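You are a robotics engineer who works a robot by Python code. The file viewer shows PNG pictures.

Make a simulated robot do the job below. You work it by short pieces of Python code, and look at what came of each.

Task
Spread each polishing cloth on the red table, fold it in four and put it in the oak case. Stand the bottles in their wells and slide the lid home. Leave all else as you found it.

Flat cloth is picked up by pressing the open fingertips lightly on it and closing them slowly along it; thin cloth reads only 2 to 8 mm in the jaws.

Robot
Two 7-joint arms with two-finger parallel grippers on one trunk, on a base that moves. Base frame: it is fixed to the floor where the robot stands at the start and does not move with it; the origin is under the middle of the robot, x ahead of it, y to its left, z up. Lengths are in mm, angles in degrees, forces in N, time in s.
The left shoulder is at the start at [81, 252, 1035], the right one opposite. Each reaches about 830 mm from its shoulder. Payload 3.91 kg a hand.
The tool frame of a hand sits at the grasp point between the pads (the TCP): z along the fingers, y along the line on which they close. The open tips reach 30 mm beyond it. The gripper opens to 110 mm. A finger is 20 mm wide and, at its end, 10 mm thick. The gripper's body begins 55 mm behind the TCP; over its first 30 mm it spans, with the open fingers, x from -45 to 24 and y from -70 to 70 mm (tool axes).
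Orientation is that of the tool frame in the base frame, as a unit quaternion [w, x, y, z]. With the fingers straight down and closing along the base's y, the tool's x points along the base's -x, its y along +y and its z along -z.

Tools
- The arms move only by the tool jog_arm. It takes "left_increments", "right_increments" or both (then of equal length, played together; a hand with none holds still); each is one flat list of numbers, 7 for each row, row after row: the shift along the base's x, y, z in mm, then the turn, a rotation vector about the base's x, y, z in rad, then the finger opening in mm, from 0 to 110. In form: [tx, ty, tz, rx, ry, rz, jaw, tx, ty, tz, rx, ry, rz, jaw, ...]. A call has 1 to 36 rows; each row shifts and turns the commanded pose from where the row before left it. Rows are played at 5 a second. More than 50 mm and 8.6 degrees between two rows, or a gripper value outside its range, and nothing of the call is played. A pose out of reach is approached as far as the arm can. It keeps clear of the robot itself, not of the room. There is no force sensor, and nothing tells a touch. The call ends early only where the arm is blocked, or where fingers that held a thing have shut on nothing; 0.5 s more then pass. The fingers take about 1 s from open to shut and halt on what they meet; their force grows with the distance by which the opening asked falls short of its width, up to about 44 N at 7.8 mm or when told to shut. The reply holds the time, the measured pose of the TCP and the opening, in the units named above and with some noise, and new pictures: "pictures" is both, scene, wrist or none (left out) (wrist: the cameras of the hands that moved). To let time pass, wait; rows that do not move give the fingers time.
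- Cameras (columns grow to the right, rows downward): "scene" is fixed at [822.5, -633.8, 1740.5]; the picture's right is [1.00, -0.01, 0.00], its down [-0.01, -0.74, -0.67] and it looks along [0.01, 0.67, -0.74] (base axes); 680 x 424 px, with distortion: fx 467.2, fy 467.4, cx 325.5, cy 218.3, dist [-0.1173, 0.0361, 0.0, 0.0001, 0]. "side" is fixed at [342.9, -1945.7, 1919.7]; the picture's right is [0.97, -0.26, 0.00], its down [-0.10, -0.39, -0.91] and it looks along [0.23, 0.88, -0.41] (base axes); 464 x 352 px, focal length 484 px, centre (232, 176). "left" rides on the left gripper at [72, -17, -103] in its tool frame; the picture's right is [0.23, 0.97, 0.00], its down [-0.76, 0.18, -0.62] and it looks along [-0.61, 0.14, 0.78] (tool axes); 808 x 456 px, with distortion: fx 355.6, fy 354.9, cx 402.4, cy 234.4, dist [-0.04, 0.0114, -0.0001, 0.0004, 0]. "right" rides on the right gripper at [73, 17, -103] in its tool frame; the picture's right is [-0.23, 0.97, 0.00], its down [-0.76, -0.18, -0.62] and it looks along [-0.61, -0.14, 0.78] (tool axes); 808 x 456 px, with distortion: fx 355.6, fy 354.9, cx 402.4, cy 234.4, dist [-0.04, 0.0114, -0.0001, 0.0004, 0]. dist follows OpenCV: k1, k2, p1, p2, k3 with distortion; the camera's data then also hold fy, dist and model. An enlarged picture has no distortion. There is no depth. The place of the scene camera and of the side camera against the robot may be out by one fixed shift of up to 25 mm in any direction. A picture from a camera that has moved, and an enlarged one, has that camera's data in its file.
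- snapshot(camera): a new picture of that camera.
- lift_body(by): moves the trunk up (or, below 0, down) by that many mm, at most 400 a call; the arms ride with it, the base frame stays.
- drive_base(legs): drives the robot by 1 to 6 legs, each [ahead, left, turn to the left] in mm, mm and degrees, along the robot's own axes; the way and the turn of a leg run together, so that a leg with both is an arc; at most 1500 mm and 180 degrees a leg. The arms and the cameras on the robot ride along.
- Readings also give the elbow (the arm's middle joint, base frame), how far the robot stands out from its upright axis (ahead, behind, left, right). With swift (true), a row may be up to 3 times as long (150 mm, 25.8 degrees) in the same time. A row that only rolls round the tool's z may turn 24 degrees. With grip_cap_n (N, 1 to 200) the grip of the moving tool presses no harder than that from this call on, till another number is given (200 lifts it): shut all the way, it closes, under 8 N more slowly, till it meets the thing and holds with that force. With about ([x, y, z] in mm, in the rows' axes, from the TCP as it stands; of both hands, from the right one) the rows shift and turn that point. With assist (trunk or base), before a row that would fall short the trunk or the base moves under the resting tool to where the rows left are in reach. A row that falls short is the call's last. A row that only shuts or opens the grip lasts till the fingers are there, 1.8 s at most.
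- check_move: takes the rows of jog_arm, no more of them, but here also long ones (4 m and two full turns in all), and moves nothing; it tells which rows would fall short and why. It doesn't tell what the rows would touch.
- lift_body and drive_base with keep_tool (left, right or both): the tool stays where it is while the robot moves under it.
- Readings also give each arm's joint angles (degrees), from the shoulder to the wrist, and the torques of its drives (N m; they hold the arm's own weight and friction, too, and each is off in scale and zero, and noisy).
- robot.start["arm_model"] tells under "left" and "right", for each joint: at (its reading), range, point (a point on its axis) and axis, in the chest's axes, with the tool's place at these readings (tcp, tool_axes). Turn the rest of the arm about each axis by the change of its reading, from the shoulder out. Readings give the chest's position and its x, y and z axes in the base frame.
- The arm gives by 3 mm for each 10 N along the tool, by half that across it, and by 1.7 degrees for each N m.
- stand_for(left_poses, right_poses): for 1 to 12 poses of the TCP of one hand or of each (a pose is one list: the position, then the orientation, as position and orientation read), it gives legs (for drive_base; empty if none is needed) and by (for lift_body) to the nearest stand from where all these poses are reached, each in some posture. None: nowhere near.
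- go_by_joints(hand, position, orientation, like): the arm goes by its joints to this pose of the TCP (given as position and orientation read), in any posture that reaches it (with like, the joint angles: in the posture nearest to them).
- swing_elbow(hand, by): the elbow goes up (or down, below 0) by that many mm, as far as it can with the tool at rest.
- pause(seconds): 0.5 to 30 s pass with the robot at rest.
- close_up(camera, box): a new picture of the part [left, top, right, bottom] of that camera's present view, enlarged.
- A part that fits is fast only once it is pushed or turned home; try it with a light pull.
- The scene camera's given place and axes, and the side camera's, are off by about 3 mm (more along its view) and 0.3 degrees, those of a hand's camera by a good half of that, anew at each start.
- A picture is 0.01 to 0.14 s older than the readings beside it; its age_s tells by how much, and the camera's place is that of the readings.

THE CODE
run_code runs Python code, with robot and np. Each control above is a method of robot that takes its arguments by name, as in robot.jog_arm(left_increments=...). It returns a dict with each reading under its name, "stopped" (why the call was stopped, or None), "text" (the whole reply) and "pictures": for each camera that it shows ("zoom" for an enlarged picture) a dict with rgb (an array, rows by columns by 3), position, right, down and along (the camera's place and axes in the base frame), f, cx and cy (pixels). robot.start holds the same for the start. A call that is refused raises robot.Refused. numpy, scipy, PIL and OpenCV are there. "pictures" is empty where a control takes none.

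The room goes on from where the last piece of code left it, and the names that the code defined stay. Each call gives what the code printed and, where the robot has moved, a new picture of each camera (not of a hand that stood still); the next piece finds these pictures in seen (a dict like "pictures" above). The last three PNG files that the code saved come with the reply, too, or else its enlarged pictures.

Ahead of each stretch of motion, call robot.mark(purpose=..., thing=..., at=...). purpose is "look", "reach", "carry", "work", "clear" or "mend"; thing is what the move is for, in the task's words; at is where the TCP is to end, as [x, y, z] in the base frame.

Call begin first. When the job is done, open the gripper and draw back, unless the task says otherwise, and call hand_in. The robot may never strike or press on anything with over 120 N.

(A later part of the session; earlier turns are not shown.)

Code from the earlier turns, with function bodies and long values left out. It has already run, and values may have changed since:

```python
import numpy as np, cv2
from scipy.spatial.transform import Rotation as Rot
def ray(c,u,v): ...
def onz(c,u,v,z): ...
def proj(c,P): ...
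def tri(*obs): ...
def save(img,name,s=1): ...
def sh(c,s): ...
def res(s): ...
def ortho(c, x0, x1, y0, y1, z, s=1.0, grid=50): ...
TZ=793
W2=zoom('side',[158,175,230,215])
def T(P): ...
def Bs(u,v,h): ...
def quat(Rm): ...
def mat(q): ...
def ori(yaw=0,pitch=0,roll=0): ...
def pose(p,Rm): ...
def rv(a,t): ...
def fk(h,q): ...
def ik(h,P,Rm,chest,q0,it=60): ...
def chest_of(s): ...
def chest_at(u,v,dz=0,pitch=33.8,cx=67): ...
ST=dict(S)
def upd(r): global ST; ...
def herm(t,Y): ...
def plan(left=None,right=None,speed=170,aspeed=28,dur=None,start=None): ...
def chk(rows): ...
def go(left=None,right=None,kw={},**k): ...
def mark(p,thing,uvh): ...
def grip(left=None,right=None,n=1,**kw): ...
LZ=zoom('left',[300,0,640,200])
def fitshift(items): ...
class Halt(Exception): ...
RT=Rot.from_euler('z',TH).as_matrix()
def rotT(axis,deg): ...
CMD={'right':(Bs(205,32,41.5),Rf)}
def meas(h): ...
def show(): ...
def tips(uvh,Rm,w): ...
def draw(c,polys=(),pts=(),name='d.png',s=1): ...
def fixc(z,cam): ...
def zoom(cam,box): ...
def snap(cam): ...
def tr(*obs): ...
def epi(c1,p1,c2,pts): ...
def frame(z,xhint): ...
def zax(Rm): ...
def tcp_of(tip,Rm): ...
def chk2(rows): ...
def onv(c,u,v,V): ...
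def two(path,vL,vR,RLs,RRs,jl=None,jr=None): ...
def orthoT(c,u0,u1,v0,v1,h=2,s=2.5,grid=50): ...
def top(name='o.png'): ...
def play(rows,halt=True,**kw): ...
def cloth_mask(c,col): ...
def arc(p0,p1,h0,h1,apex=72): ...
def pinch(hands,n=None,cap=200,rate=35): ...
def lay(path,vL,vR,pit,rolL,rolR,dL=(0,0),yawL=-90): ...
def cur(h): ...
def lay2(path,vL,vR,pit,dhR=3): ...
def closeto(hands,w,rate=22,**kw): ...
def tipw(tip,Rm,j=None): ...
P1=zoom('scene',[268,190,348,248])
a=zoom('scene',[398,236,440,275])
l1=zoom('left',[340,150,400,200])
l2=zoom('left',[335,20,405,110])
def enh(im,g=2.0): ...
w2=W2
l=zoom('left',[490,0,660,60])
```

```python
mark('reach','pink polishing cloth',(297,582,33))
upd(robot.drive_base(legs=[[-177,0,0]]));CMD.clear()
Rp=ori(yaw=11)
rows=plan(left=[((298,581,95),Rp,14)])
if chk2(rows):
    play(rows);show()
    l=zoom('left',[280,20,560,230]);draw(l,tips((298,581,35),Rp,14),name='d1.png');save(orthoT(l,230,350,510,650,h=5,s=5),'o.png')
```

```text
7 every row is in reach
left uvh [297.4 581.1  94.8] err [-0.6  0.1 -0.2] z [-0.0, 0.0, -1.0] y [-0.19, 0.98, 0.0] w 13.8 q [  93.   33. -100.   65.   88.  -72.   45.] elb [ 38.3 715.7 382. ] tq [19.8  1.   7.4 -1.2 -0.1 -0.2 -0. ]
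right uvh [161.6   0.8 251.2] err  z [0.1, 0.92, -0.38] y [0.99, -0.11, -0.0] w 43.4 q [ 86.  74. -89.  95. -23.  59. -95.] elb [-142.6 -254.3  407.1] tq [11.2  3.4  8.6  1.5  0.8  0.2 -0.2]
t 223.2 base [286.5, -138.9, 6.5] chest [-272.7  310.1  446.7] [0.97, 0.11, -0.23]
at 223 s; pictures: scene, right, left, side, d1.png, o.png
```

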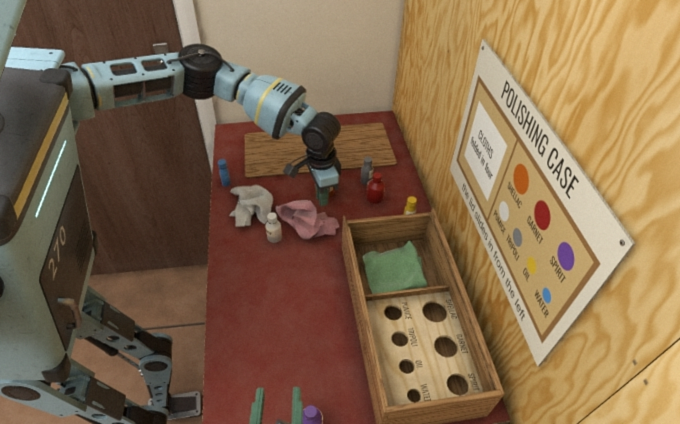

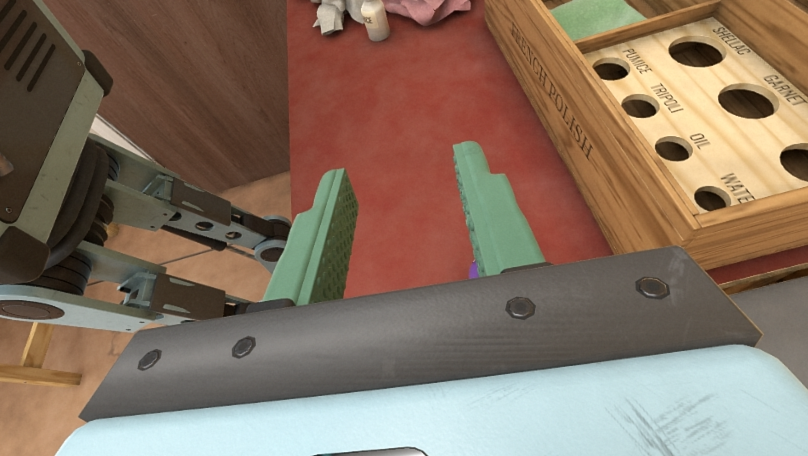

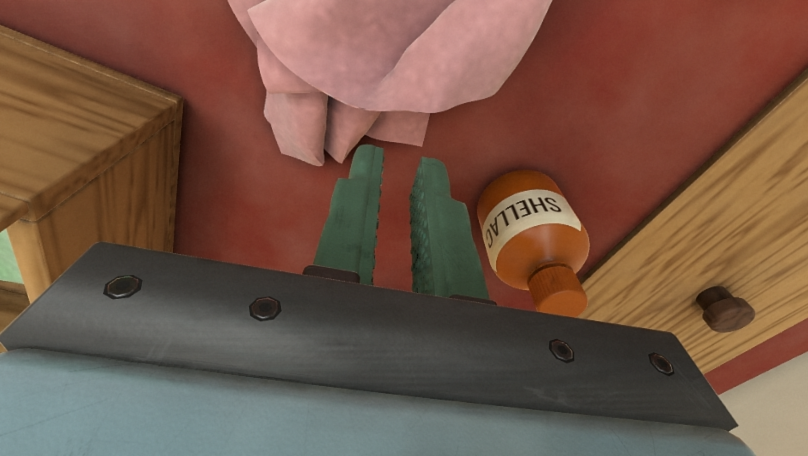

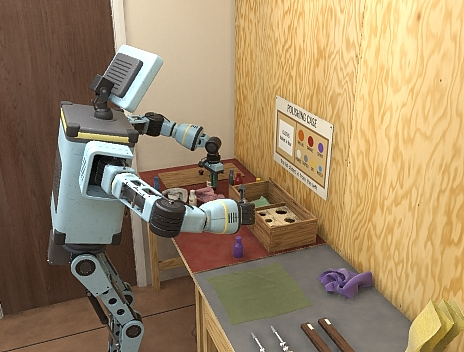

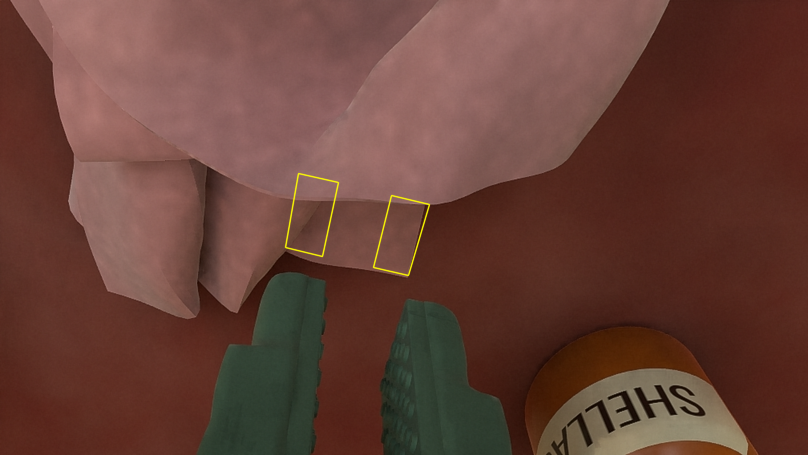

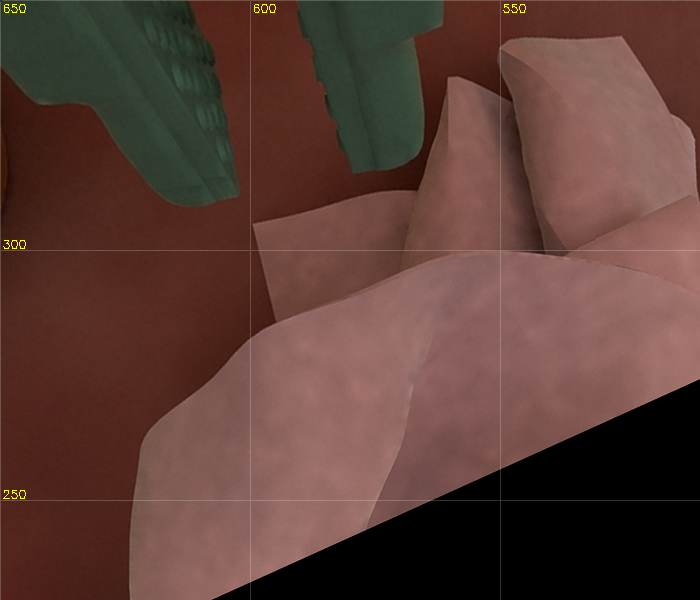

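```python
Rq=rotT([0.98,0.19,0],-0.7)@Rp
go(left=[((298,581.5,52),Rq),((298,581.5,32),Rq)],speed=[60,25]);show()
yv=RT.T@Rp[:,1];n=6
rows={'left':np.array([np.r_[-RT@yv*10/n,0,0,0,14+20*(i+1)/n] for i in range(n)])}
play(rows);show()
l=zoom('left',[280,60,540,260]);save(l['rgb'],'l.png')
```

```text
left uvh [297.4 581.2  34.9] err [-0.6 -0.3  2.9] z [0.0, -0.01, -1.0] y [-0.19, 0.98, -0.01] w 13.8 q [  87.   29. -101.   57.   88.  -66.   41.] elb [ 39.1 697.8 350.1] tq [17.   0.6  6.5 -1.9 -0.1 -0.1 -0.1]
right uvh [161.2   0.5 251.1] err  z [0.09, 0.92, -0.38] y [0.99, -0.1, -0.0] w 43.4 q [ 86.  74. -89.  95. -23.  59. -95.] elb [-142.6 -254.3  407.1] tq [11.6  3.3  8.6  1.3  0.8  0.2 -0.1]
t 225.0 base [286.5, -138.9, 6.5] chest [-272.8  309.9  446.4] [0.97, 0.11, -0.23]
left uvh [299.9 572.7  35.1] err [-0.   1.   3.1] z [0.01, -0.01, -1.0] y [-0.19, 0.98, -0.01] w 33.8 q [  87.   28. -101.   57.   88.  -66.   41.] elb [ 41.4 692.4 349. ] tq [15.7 -0.6  6.1 -1.1  0.1  0.  -0. ]
right uvh [161.3   0.8 251.1] err  z [0.09, 0.92, -0.38] y [0.99, -0.1, -0.0] w 43.4 q [ 86.  74. -89.  95. -23.  59. -95.] elb [-141.6 -254.4  407. ] tq [12.2  4.3  9.   1.7  0.8  0.2 -0.1]
t 226.5 base [286.5, -138.9, 6.5] chest [-272.7  310.1  446.3] [0.97, 0.11, -0.23]
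at 227 s; pictures: scene, left, side, l.png
```

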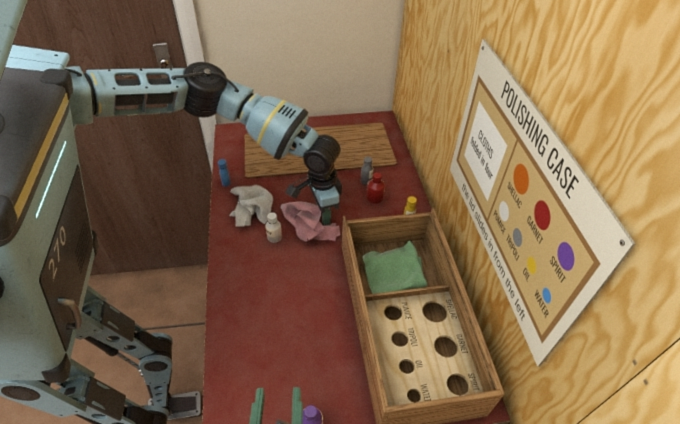

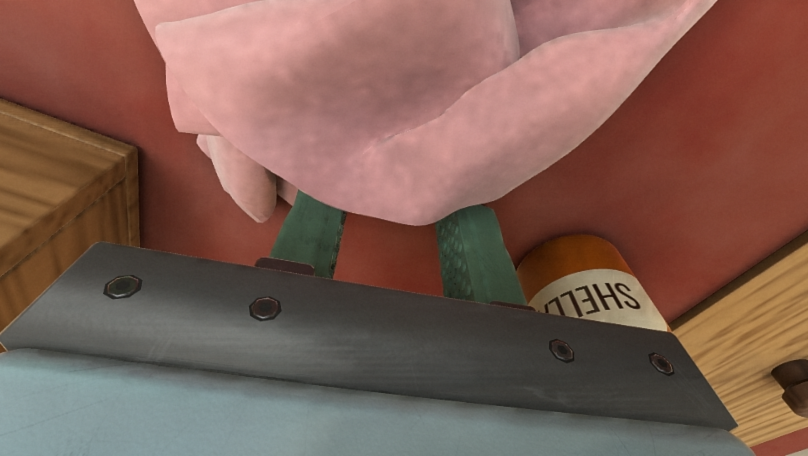

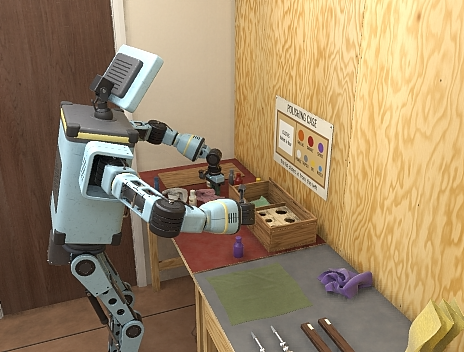

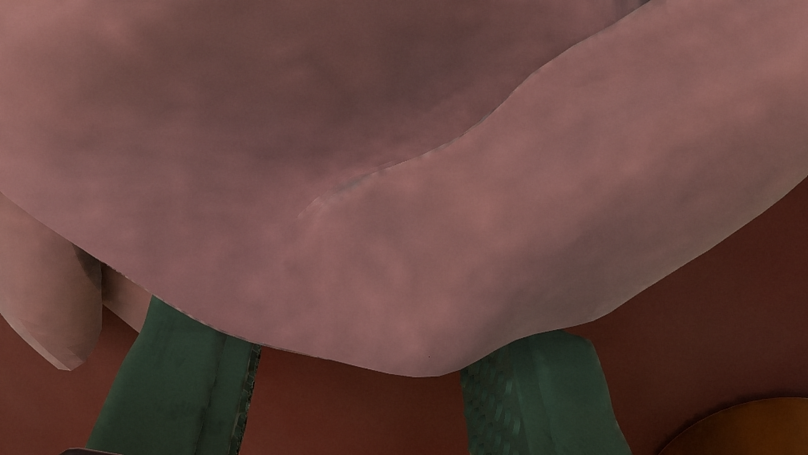

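```python
a=zoom('scene',[275,185,350,250]);b=zoom('side',[192,180,234,212]);Lc=snap('left')
for hh in(40,50,60):print(T(onz(Lc,420,223,TZ+hh)),T(onz(Lc,385,218,TZ+hh)))
save(np.hstack([a['rgb'],np.pad(b['rgb'],((0,71),(0,0),(0,0)))]),'a.png',1.3)
```

```text
[296.3 579.7  40. ] [299.4 567.9  40. ]
[289.7 576.2  50. ] [292.5 565.6  50. ]
[283.1 572.7  60. ] [285.6 563.3  60. ]
at 227 s; pictures: a.png
```

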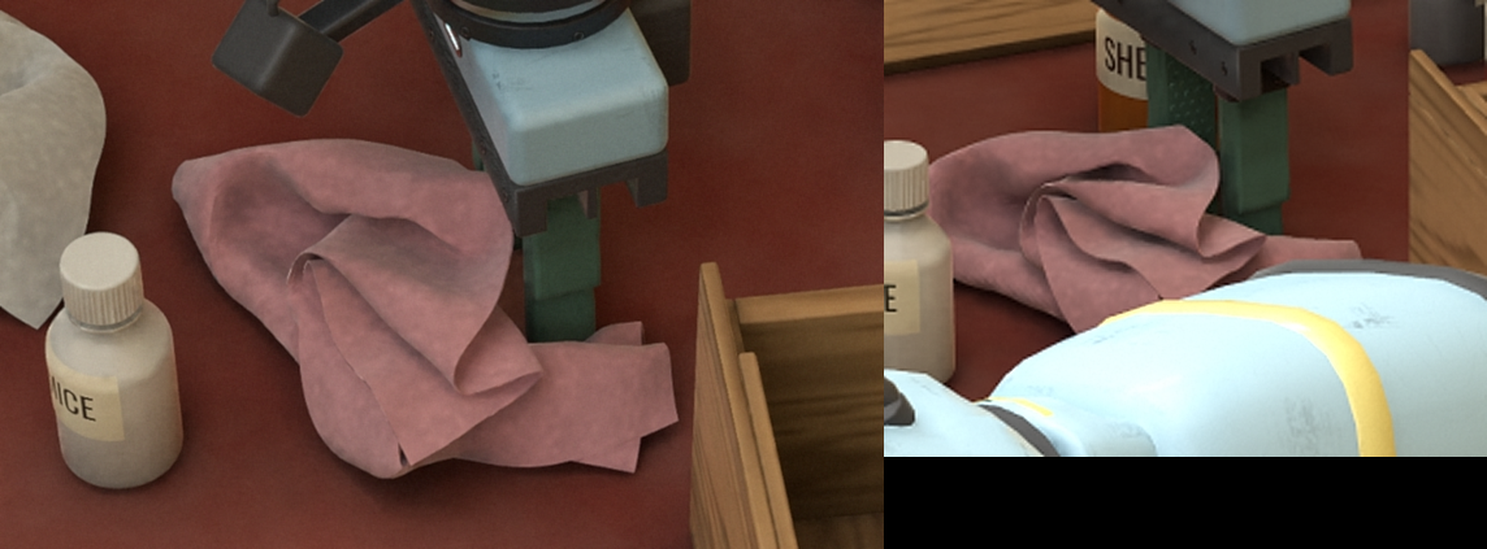

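```python
go(left=[(None,Rp)],dur=[0.2])
pinch(['left'],rate=22);show()
if ST['left_gripper_width']>1:
    mark('work','pink polishing cloth',(185,385,470))
    go(left=[((285,575,150),)],speed=100);show()
l=zoom('left',[280,60,540,260]);save(l['rgb'],'l.png');a=zoom('scene',[265,170,360,250]);save(a['rgb'],'a.png')
```

```text
left uvh [299.8 570.5  35.3] err [-0.1 -1.2  3.2] z [0.01, -0.0, -1.0] y [-0.19, 0.98, -0.0] w 1.8 q [  87.   28. -101.   57.   88.  -66.   42.] elb [ 42.1 690.  349. ] tq [16.5  1.5  5.2 -1.8 -0.2 -0.5 -0.1]
right uvh [161.2   0.4 251.1] err  z [0.09, 0.92, -0.38] y [0.99, -0.1, -0.0] w 43.4 q [ 86.  74. -89.  95. -23.  59. -95.] elb [-141.6 -254.4  407. ] tq [11.9  3.8  8.9  1.8  0.8  0.2 -0.1]
t 229.7 base [286.5, -138.9, 6.5] chest [-272.8  309.8  446.3] [0.97, 0.11, -0.23]
left uvh [284.4 574.9 150.3] err [-0.6 -0.1  0.3] z [0.0, 0.0, -1.0] y [-0.19, 0.98, 0.0] w 1.8 q [  98.   37. -100.   75.   89.  -77.   50.] elb [ 30.7 737.1 411. ] tq [18.9  0.3  8.6 -1.4 -0.  -0.2 -0.1]
right uvh [161.7   0.8 251. ] err  z [0.09, 0.92, -0.38] y [0.99, -0.1, -0.0] w 43.4 q [ 86.  74. -89.  95. -23.  59. -95.] elb [-141.6 -254.4  407. ] tq [12.   4.2  9.2  1.9  0.8  0.2 -0.1]
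t 231.3 base [286.5, -138.9, 6.5] chest [-272.5  310.1  446.6] [0.97, 0.11, -0.23]
at 232 s; pictures: scene, left, side, l.png, a.png
```

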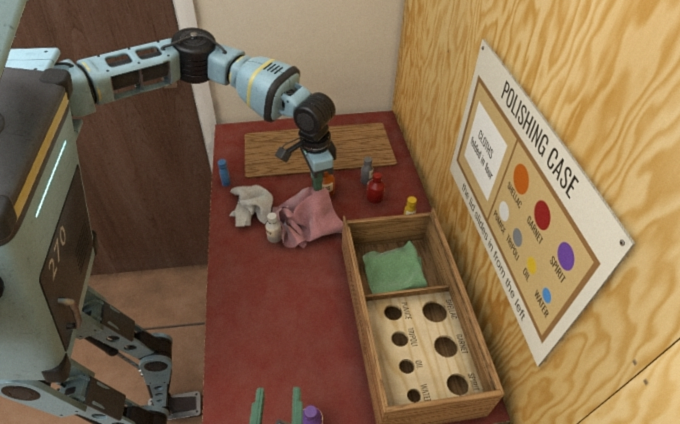

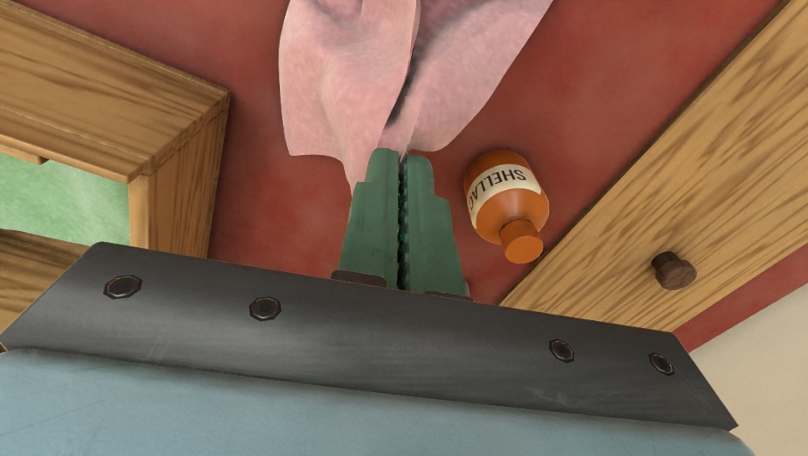

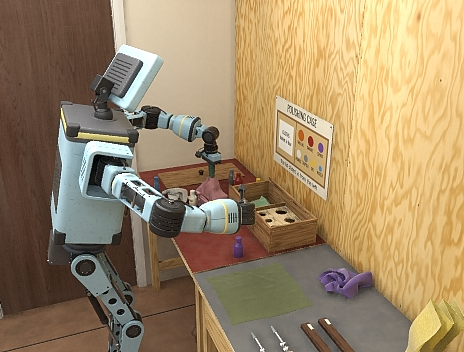

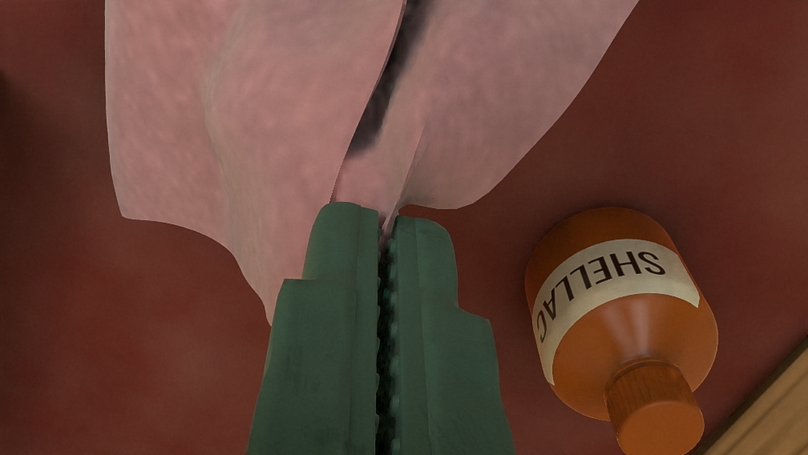

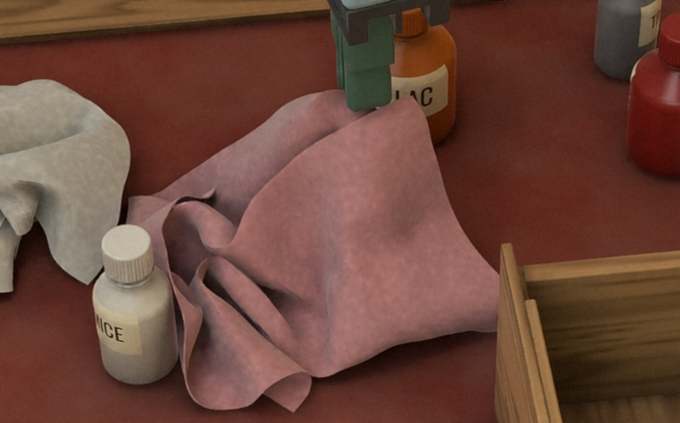

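```python
Rh=ori(yaw=-70,roll=-12,pitch=5)
rows=plan(left=[((278,555,330),ori(yaw=0,pitch=5)),((255,500,465),ori(yaw=-25,pitch=12,roll=-6)),((180,385,465),Rh)],speed=[130,130,130],aspeed=34)
if chk2(rows):
    play(rows);upd(robot.pause(seconds=0.8));show()
    a=zoom('scene',[200,130,370,300]);b=zoom('side',[165,120,245,210]);save(np.hstack([a['rgb'],cv2.resize(b['rgb'],(558,423))]),'a.png',1.2)
```

```text
21 every row is in reach
left uvh [179.  385.4 465.3] err [-1.   0.4  0.3] z [0.09, -0.21, -0.97] y [0.94, 0.35, 0.01] w 1.8 q [122.  28. -80.  93. 108. -94.   0.] elb [ 38.1 688.7 548.1] tq [16.6 -0.2  8.4 -3.1 -0.1  0.  -0.1]
right uvh [161.6   0.7 251. ] err  z [0.09, 0.92, -0.38] y [0.99, -0.1, -0.0] w 43.4 q [ 86.  74. -89.  95. -23.  59. -95.] elb [-141.5 -254.3  408. ] tq [12.   3.8  9.2  1.8  0.8  0.2 -0.1]
t 237.3 base [286.5, -138.9, 6.5] chest [-273.1  310.3  447.4] [0.97, 0.11, -0.23]
at 238 s; pictures: scene, left, side, a.png
```

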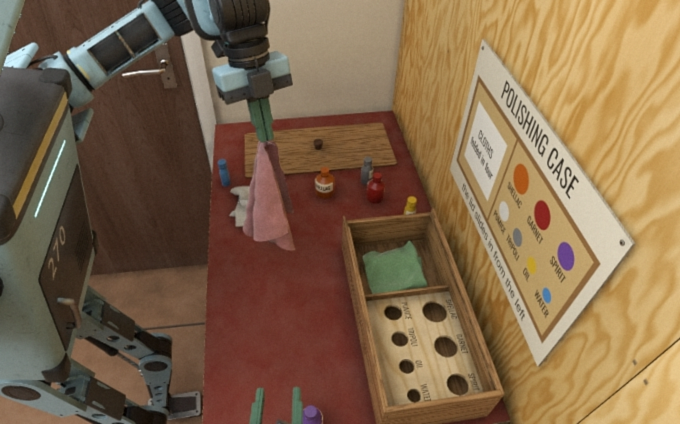

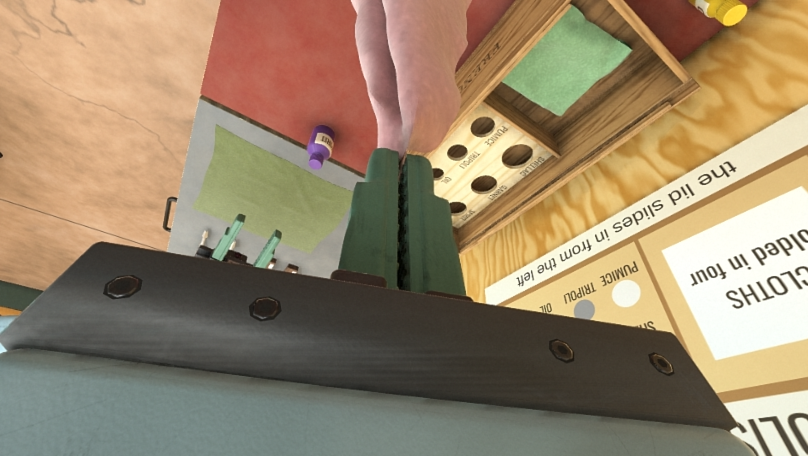

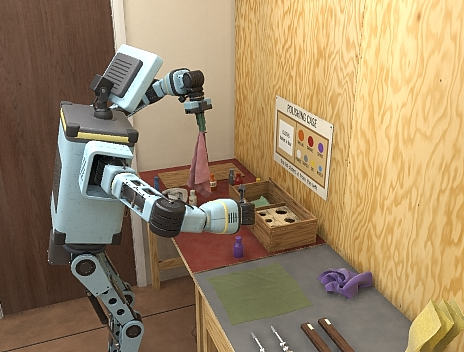

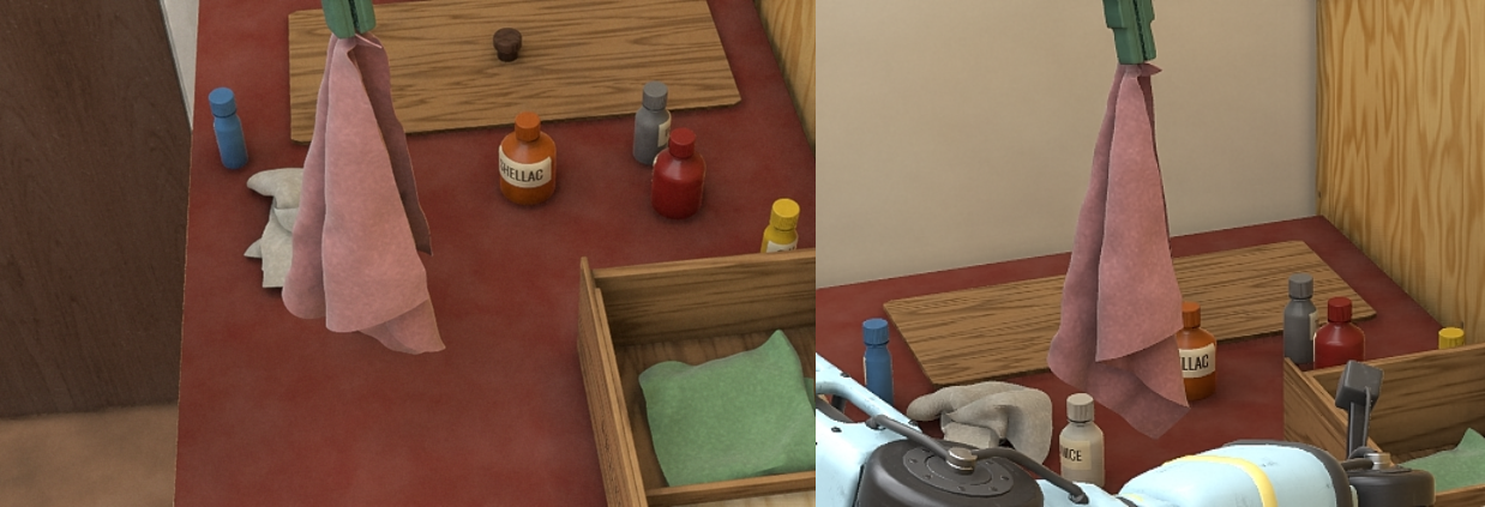

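```python
def sidepx(x,y): return ((x/1.2-680)*464/558,y/1.2*352/423)
Bc=tr((a,427/1.2,297/1.2),(b,*sidepx(1180,332)));tr((a,326/1.2,328/1.2),(b,*sidepx(1097,361)));tr((a,445/1.2,349/1.2),(b,*sidepx(1190,405)))
p,Rm=meas('left');ax0=T(p+30*Rm[:,2]);print(ax0)
Rh=ori(yaw=-145,roll=-12,pitch=5)
pred=ax0+Rot.from_euler('z',-75,degrees=True).apply(Bc-ax0);print(pred)
Rs=frame([-0.3,0.93,-0.18],[0,0,1])
pre=pred+[0,0,16]-zax(Rs)*100
rows=plan(left=[((180,385,465),Rh)],right=[(pre,Rs,40)],aspeed=32)
if chk2(rows):
    mark('reach','pink polishing cloth',pred+[0,0,16])
    play(rows);upd(robot.pause(seconds=0.8));show()
    a=zoom('scene',[220,160,330,270]);b=zoom('side',[180,140,240,200]);c=zoom('right',[260,0,540,210]);l=zoom('left',[300,0,520,200])
    save(np.hstack([a['rgb'],np.pad(b['rgb'],((0,71),(0,0),(0,0)))]),'a.png');save(c['rgb'],'c.png');save(l['rgb'],'l.png')
```

```text
[209.  372.4 208. ] [2.3, 2.3]
[137.8 363.1 198.2] [3.4, 3.4]
[219.2 381.3 137.9] [2.0, 2.0]
[181.6 379.  436.1]
[182.3 350.9 208. ]
14 every row is in reach
left uvh [179.4 385.  465.3] err [-0.6  0.   0.3] z [0.09, -0.21, -0.97] y [0.56, -0.8, 0.22] w 1.8 q [118.  26. -73.  93. 104. -99. -74.] elb [ 47.5 683.8 527.9] tq [17.  -0.7  8.3 -2.6 -0.1  0.1 -0.1]
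right uvh [212.3 256.9 242.3] err [-0.2 -0.4  0.2] z [-0.3, 0.94, -0.18] y [0.95, 0.31, -0.0] w 40.3 q [ 85.  33. -88.  74. -19.  65. -98.] elb [ 26.4 -97.4 347.1] tq [18.9  1.4  8.6  2.8  0.9  0.2 -0.1]
t 244.3 base [286.5, -138.9, 6.5] chest [-272.1  310.2  445.9] [0.97, 0.11, -0.24]
at 244 s; pictures: scene, right, left, side, a.png, c.png, l.png
```

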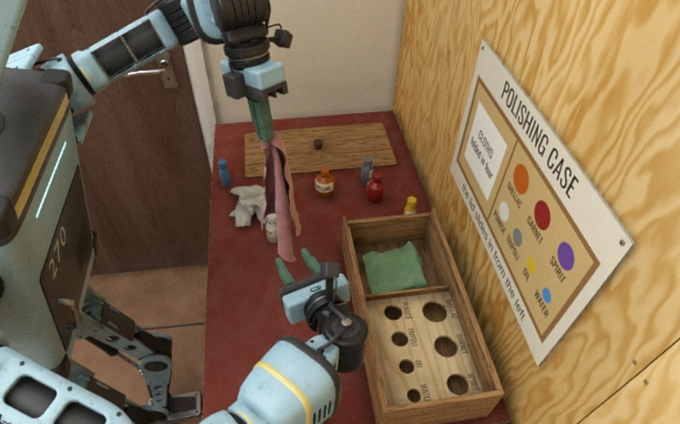

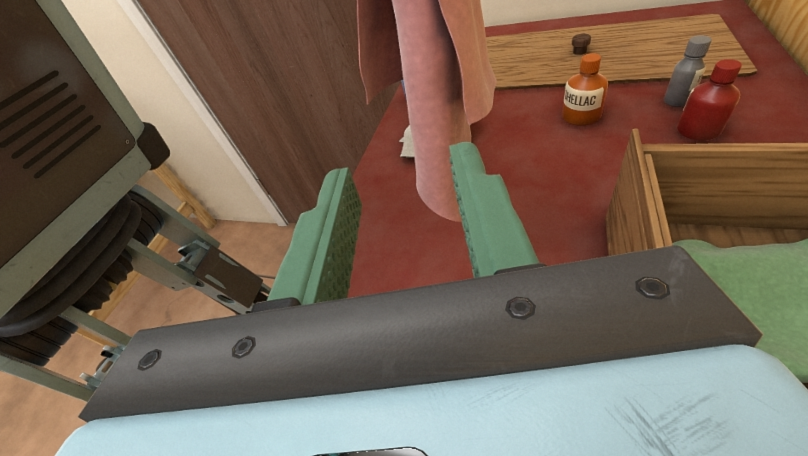

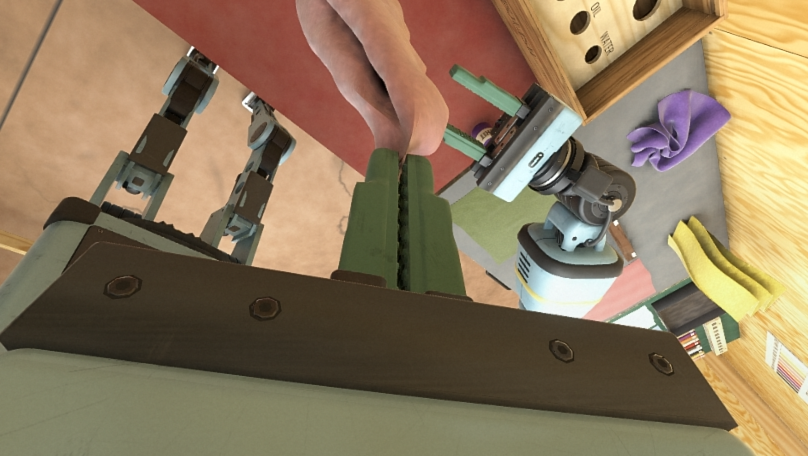

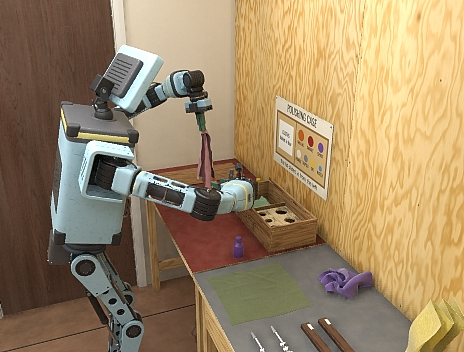

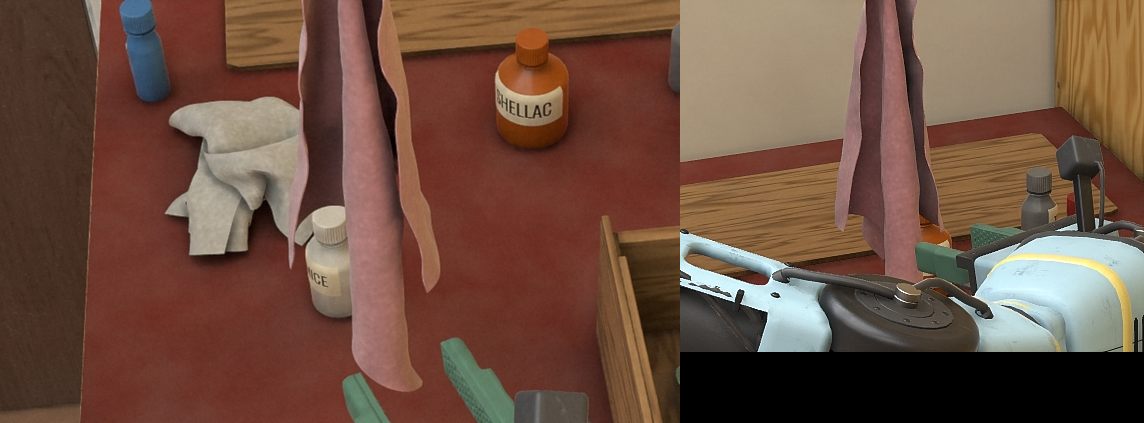

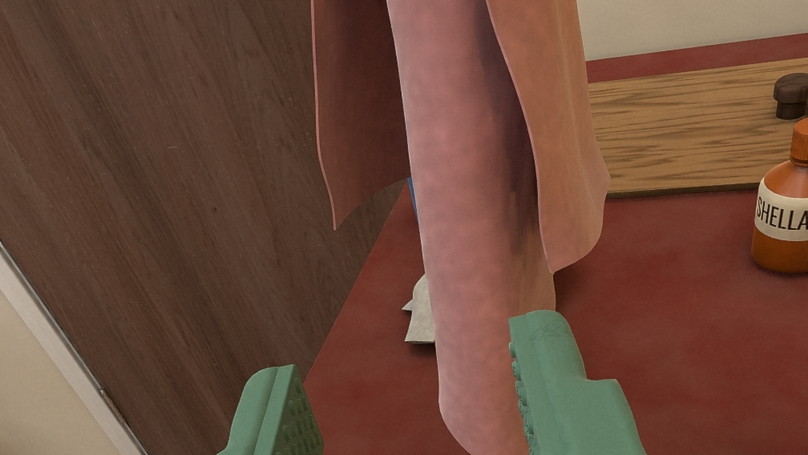

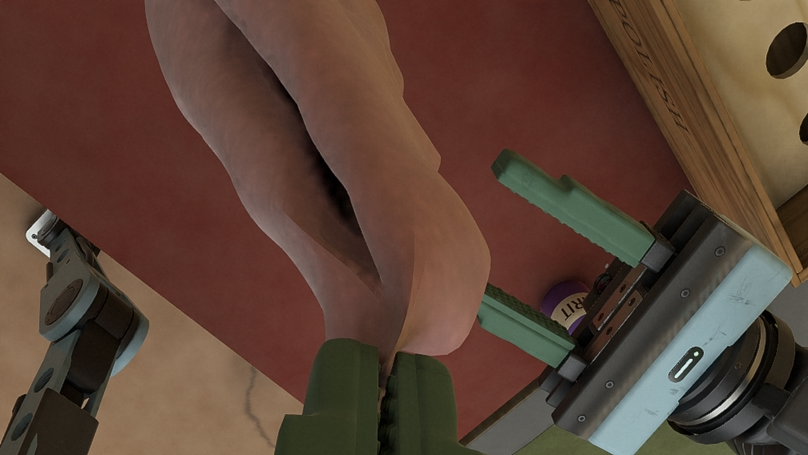

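```python
Bc=tr((a,291,268),(b,158,232));Bt=tr((a,291,268),(c,335,230));tr((b,158,232),(c,335,230))
print(epi(c,(325,185),a,[(291,268),(289,240),(296,205),(304,165)]))
print(T(onz(c,375,192,TZ+Bt[2]-3)),T(onz(c,408,177,TZ+Bt[2]-5)))
```

```text
[150.7 376.  212.6] [2.8, 2.8]
[154.4 364.6 224.3] [1.2, 1.2]
[148.2 377.7 215.7] [1.9, 1.9]
(array([154.3, 369.5, 236.6]), 0.0, array([289.2, 243.3]))
[158.4 392.7 221.3] [165.9 404.5 219.3]
at 244 s; pictures: none, as the robot has not moved
```

```python
Rs=frame([0.22,0.96,-0.15],[0,0,1]);Bt=np.array([150,374,219.]);g=Bt+[0,0,15]+zax(Rs)*0
rows=plan(right=[(g-zax(Rs)*62,Rs,28)],speed=110)
if chk2(rows):
    play(rows);show()
    c2=zoom('right',[300,40,500,200]);a=zoom('scene',[235,190,315,270]);save(c2['rgb'],'c.png');save(a['rgb'],'a.png')
    print(proj(c2,Bs(*Bt)),proj(a,Bs(*(Bt+[2,-2,-5]))))
```

```text
6 every row is in reach
left uvh [179.3 385.1 465.3] err [-0.7  0.1  0.3] z [0.09, -0.21, -0.97] y [0.56, -0.8, 0.22] w 1.8 q [118.  26. -73.  93. 104. -99. -74.] elb [ 47.5 683.8 527.9] tq [17.2 -0.6  8.5 -2.9 -0.1  0.  -0.1]
right uvh [135.7 314.  243.2] err [-0.6 -0.3 -0.1] z [0.22, 0.96, -0.15] y [0.97, -0.22, -0.0] w 28.3 q [ 79.  44. -91. 115. -25.   4. -90.] elb [ -18.3 -150.6  329.9] tq [14.8  1.3  8.6  4.2 -0.   0.  -0.1]
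t 245.8 base [286.5, -138.9, 6.5] chest [-272.2  310.1  445.9] [0.97, 0.11, -0.24]
[431.3 360.5] [269.3 210.9]
at 246 s; pictures: scene, right, side, c.png, a.png
```

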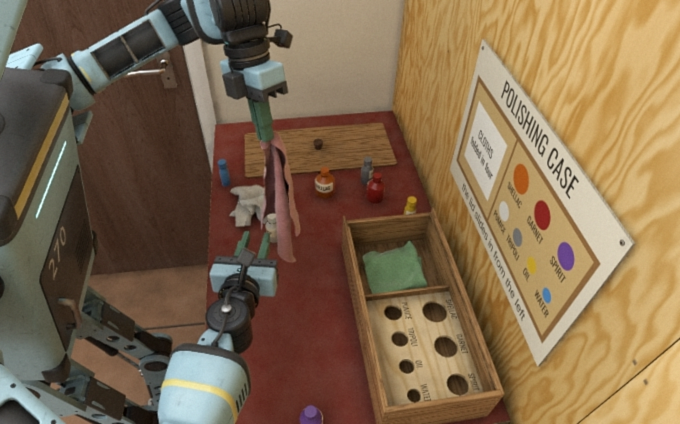

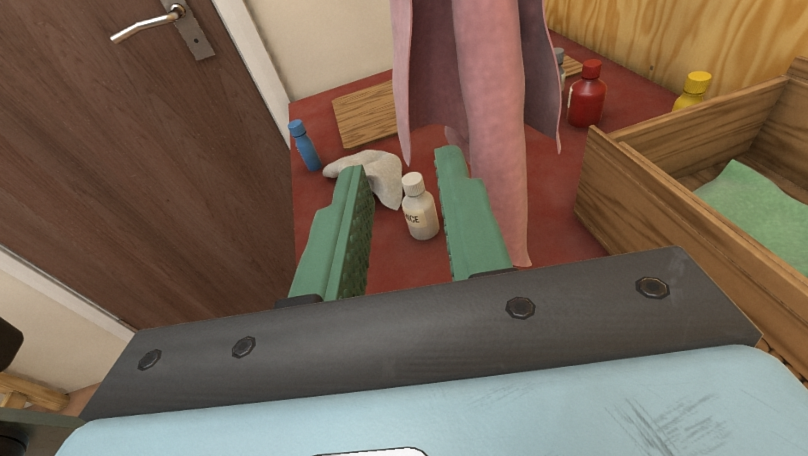

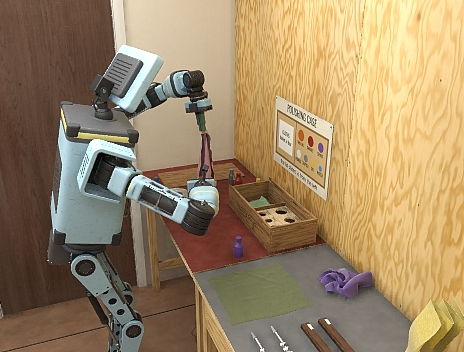

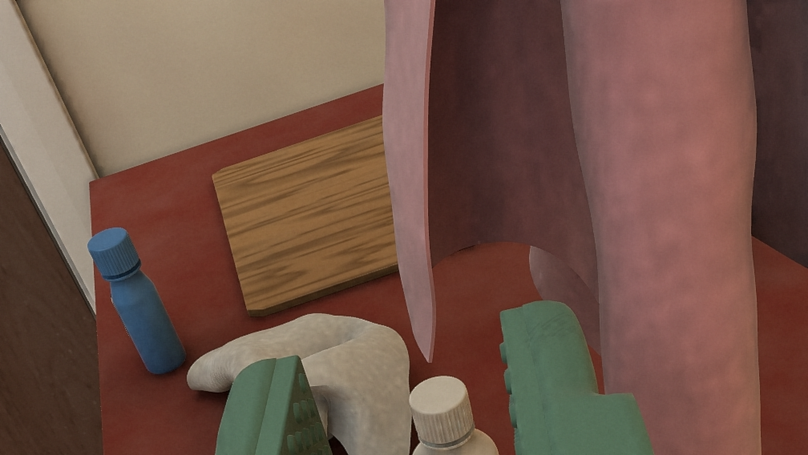

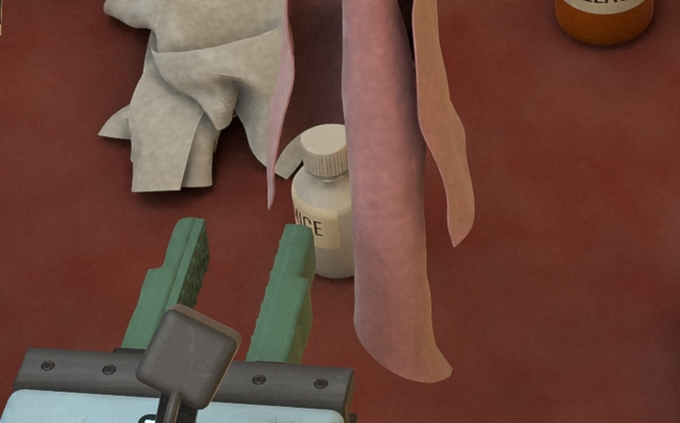

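```python
go(right=[(g,Rs,26)],speed=70);grip(right=0,grip_cap_n=200);show()
c=zoom('right',[300,60,500,230]);save(c['rgb'],'c.png')
def layB(path,vL,vR,pit,rolL,rolR,dL,yawL=0):
    return lay(path,vL,vR,pit,rolL,rolR,dL,yawL)
W=layB([(-35,295)],395,191,[-16],[15],[22],[(0,12)])
rows=plan(**W,aspeed=36)
if ST['right_gripper_width']>1 and chk2(rows):
    mark('work','pink polishing cloth',(248,295,45))
    play(rows);show();b=zoom('side',[135,150,225,250]);save(b['rgb'],'b.png',1.5)
```

```text
left uvh [179.4 385.1 465.3] err [-0.6  0.1  0.3] z [0.09, -0.21, -0.97] y [0.56, -0.8, 0.22] w 1.8 q [118.  26. -73.  93. 104. -99. -74.] elb [ 47.7 683.8 528. ] tq [16.9 -0.2  8.5 -2.4 -0.1  0.  -0.1]
right uvh [150.2 374.5 233.8] err [ 0.2  0.5 -0.2] z [0.22, 0.96, -0.15] y [0.98, -0.22, -0.0] w 1.8 q [ 80.  33. -93. 108. -25.  -0. -89.] elb [ 16.3 -97.4 321. ] tq [15.3  0.2  8.9  4.  -0.1  0.  -0.1]
t 247.9 base [286.5, -138.9, 6.5] chest [-272.1  310.2  445.9] [0.97, 0.11, -0.24]
27 every row is in reach
left uvh [-27.3 401.7 335.3] err [-0.5 -1.   0.5] z [-0.27, -0.25, -0.93] y [-0.03, 0.97, -0.25] w 1.8 q [122.  41. -95. 134. 122. -71.  88.] elb [  6.1 758.3 526.1] tq [11.8 -0.1  7.  -2.9  0.1 -0.3  0. ]
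right uvh [-27.1 180.  321.4] err [-0.1  0.  -0.3] z [-0.27, 0.37, -0.89] y [0.96, 0.05, -0.27] w 1.8 q [ 161.   36. -143.  138.  -30.   42.  -42.] elb [ -82.2 -122.6  664.1] tq [10.2 -2.7  5.1 -2.3  0.1  0.2 -0.1]
t 253.8 base [286.5, -138.9, 6.5] chest [-272.1  310.1  445.8] [0.97, 0.11, -0.24]
at 254 s; pictures: scene, right, left, side, c.png, b.png
```

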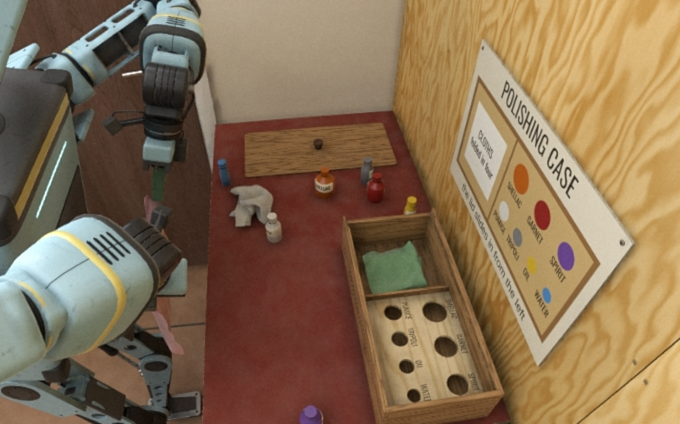

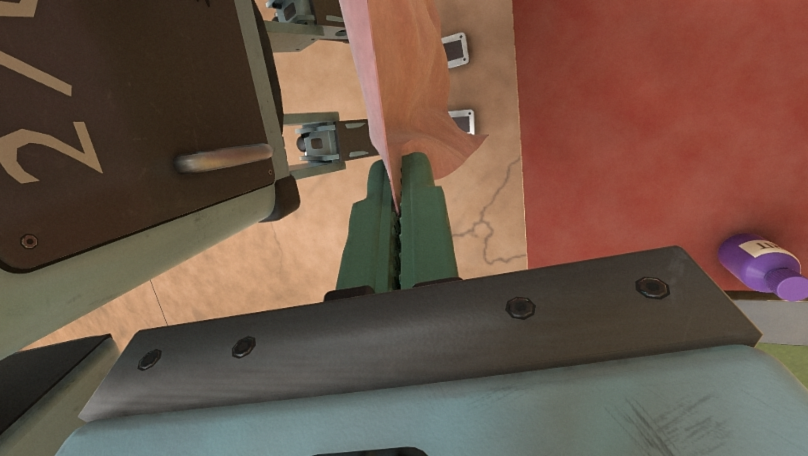

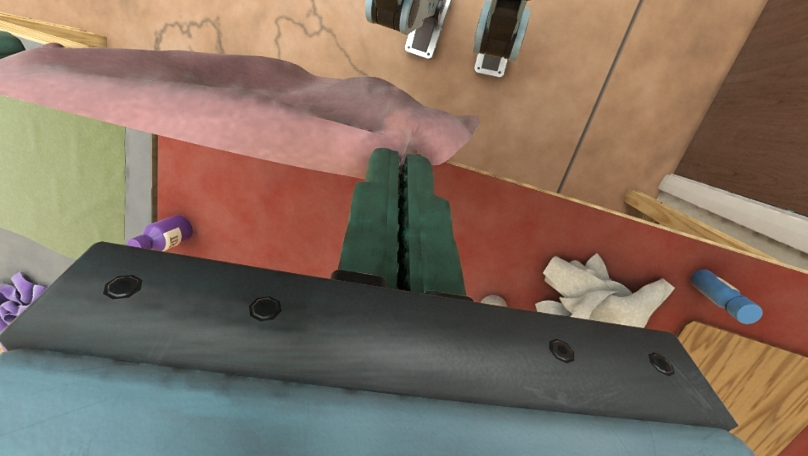

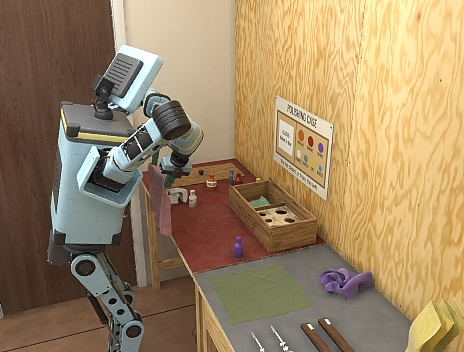

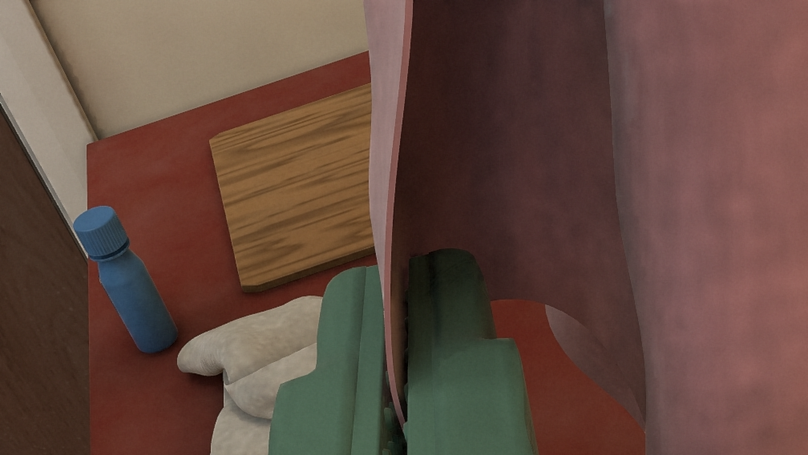

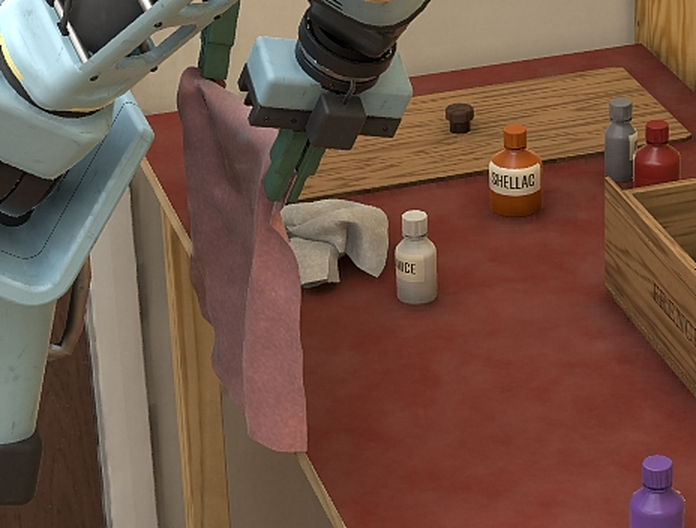

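```python
import inspect
show()
c=snap('scene'); save(c['rgb'],'a.png',2)
```

```text
left uvh [-27.3 401.7 335.3] err [-0.5 -1.   0.5] z [-0.27, -0.25, -0.93] y [-0.03, 0.97, -0.25] w 1.8 q [122.  41. -95. 134. 122. -71.  88.] elb [  6.1 758.3 526.1] tq [11.8 -0.1  7.  -2.9  0.1 -0.3  0. ]
right uvh [-27.1 180.  321.4] err [-0.1  0.  -0.3] z [-0.27, 0.37, -0.89] y [0.96, 0.05, -0.27] w 1.8 q [ 161.   36. -143.  138.  -30.   42.  -42.] elb [ -82.2 -122.6  664.1] tq [10.2 -2.7  5.1 -2.3  0.1  0.2 -0.1]
t 253.8 base [286.5, -138.9, 6.5] chest [-272.1  310.1  445.8] [0.97, 0.11, -0.24]
at 254 s; pictures: a.png
```

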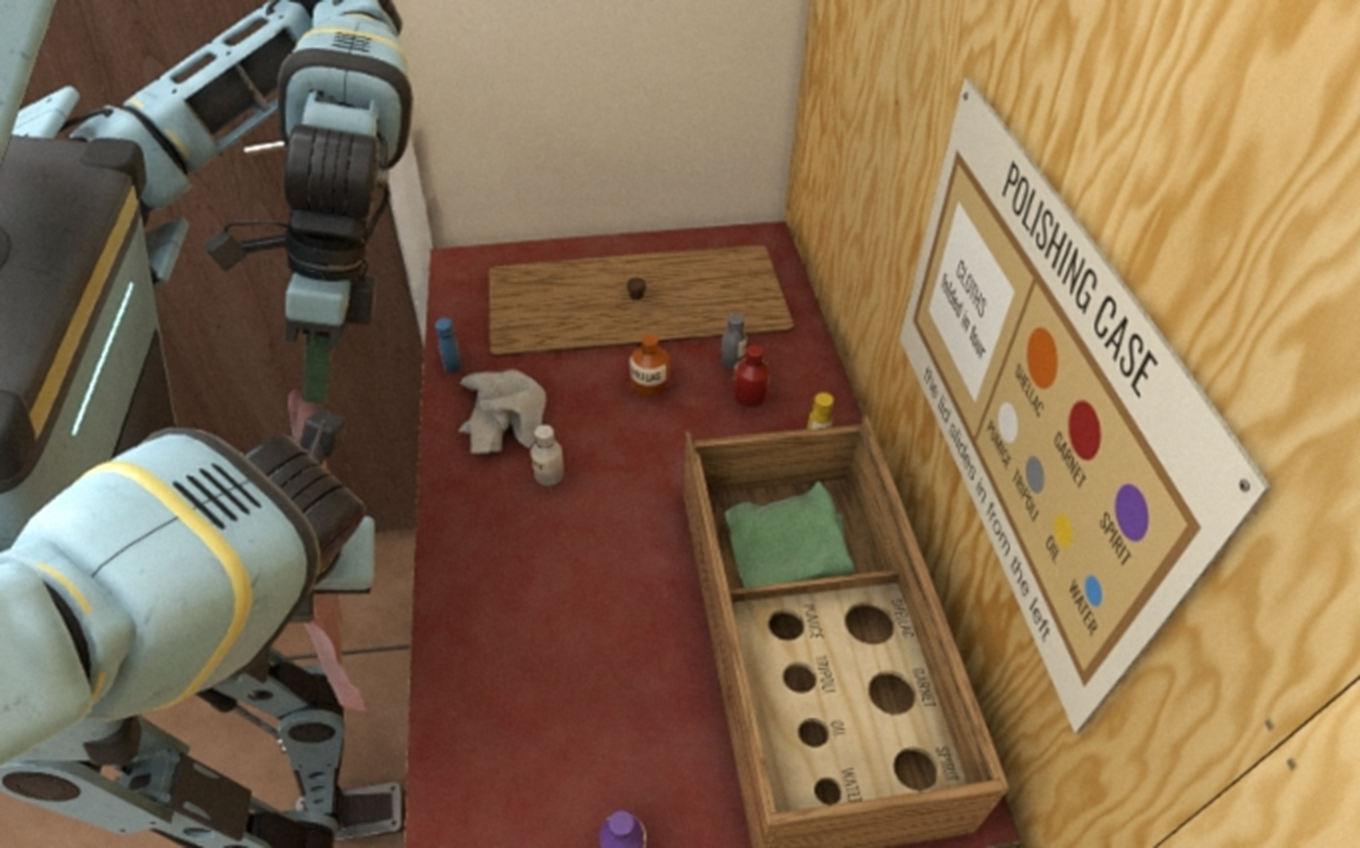

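```python
W=layB([(-33,205),(60,135),(180,55),(250,19)],395,191,[-16,-14,-8,0],[15,12,6,0],[22,20,15,12],[(0,12),(6,8),(12,0),(15,-7)])
for h in W:
    for w in W[h]: print(h,np.round(w[0],1),np.round(np.array(w[0])+30*zax(w[1]),1))
rows=plan(**W,speed=[110,120,120,80]);print(chk2(rows))
c=snap('side'); 
z=zoom('side',[150,100,330,250]); save(z['rgb'],'a.png')
c=snap('left'); save(c['rgb'],'b.png')
c=snap('right'); save(c['rgb'],'c.png')
```

```text
left [-24.8 402.7 244.8] [-33. 395. 217.]
left [ 73.2 401.2 171.5] [ 66. 395. 143.]
left [196.2 398.1  84.5] [192. 395.  55.]
left [265. 395.  42.] [265. 395.  12.]
right [-24.9 179.9 231.7] [-33. 191. 205.]
right [ 67.1 180.8 162.3] [ 60. 191. 135.]
right [184.1 183.3  83.7] [180. 191.  55.]
right [250.  184.8  48.3] [250. 191.  19.]
21 every row is in reach
True
at 254 s; pictures: scene, side, a.png, b.png, c.png
```

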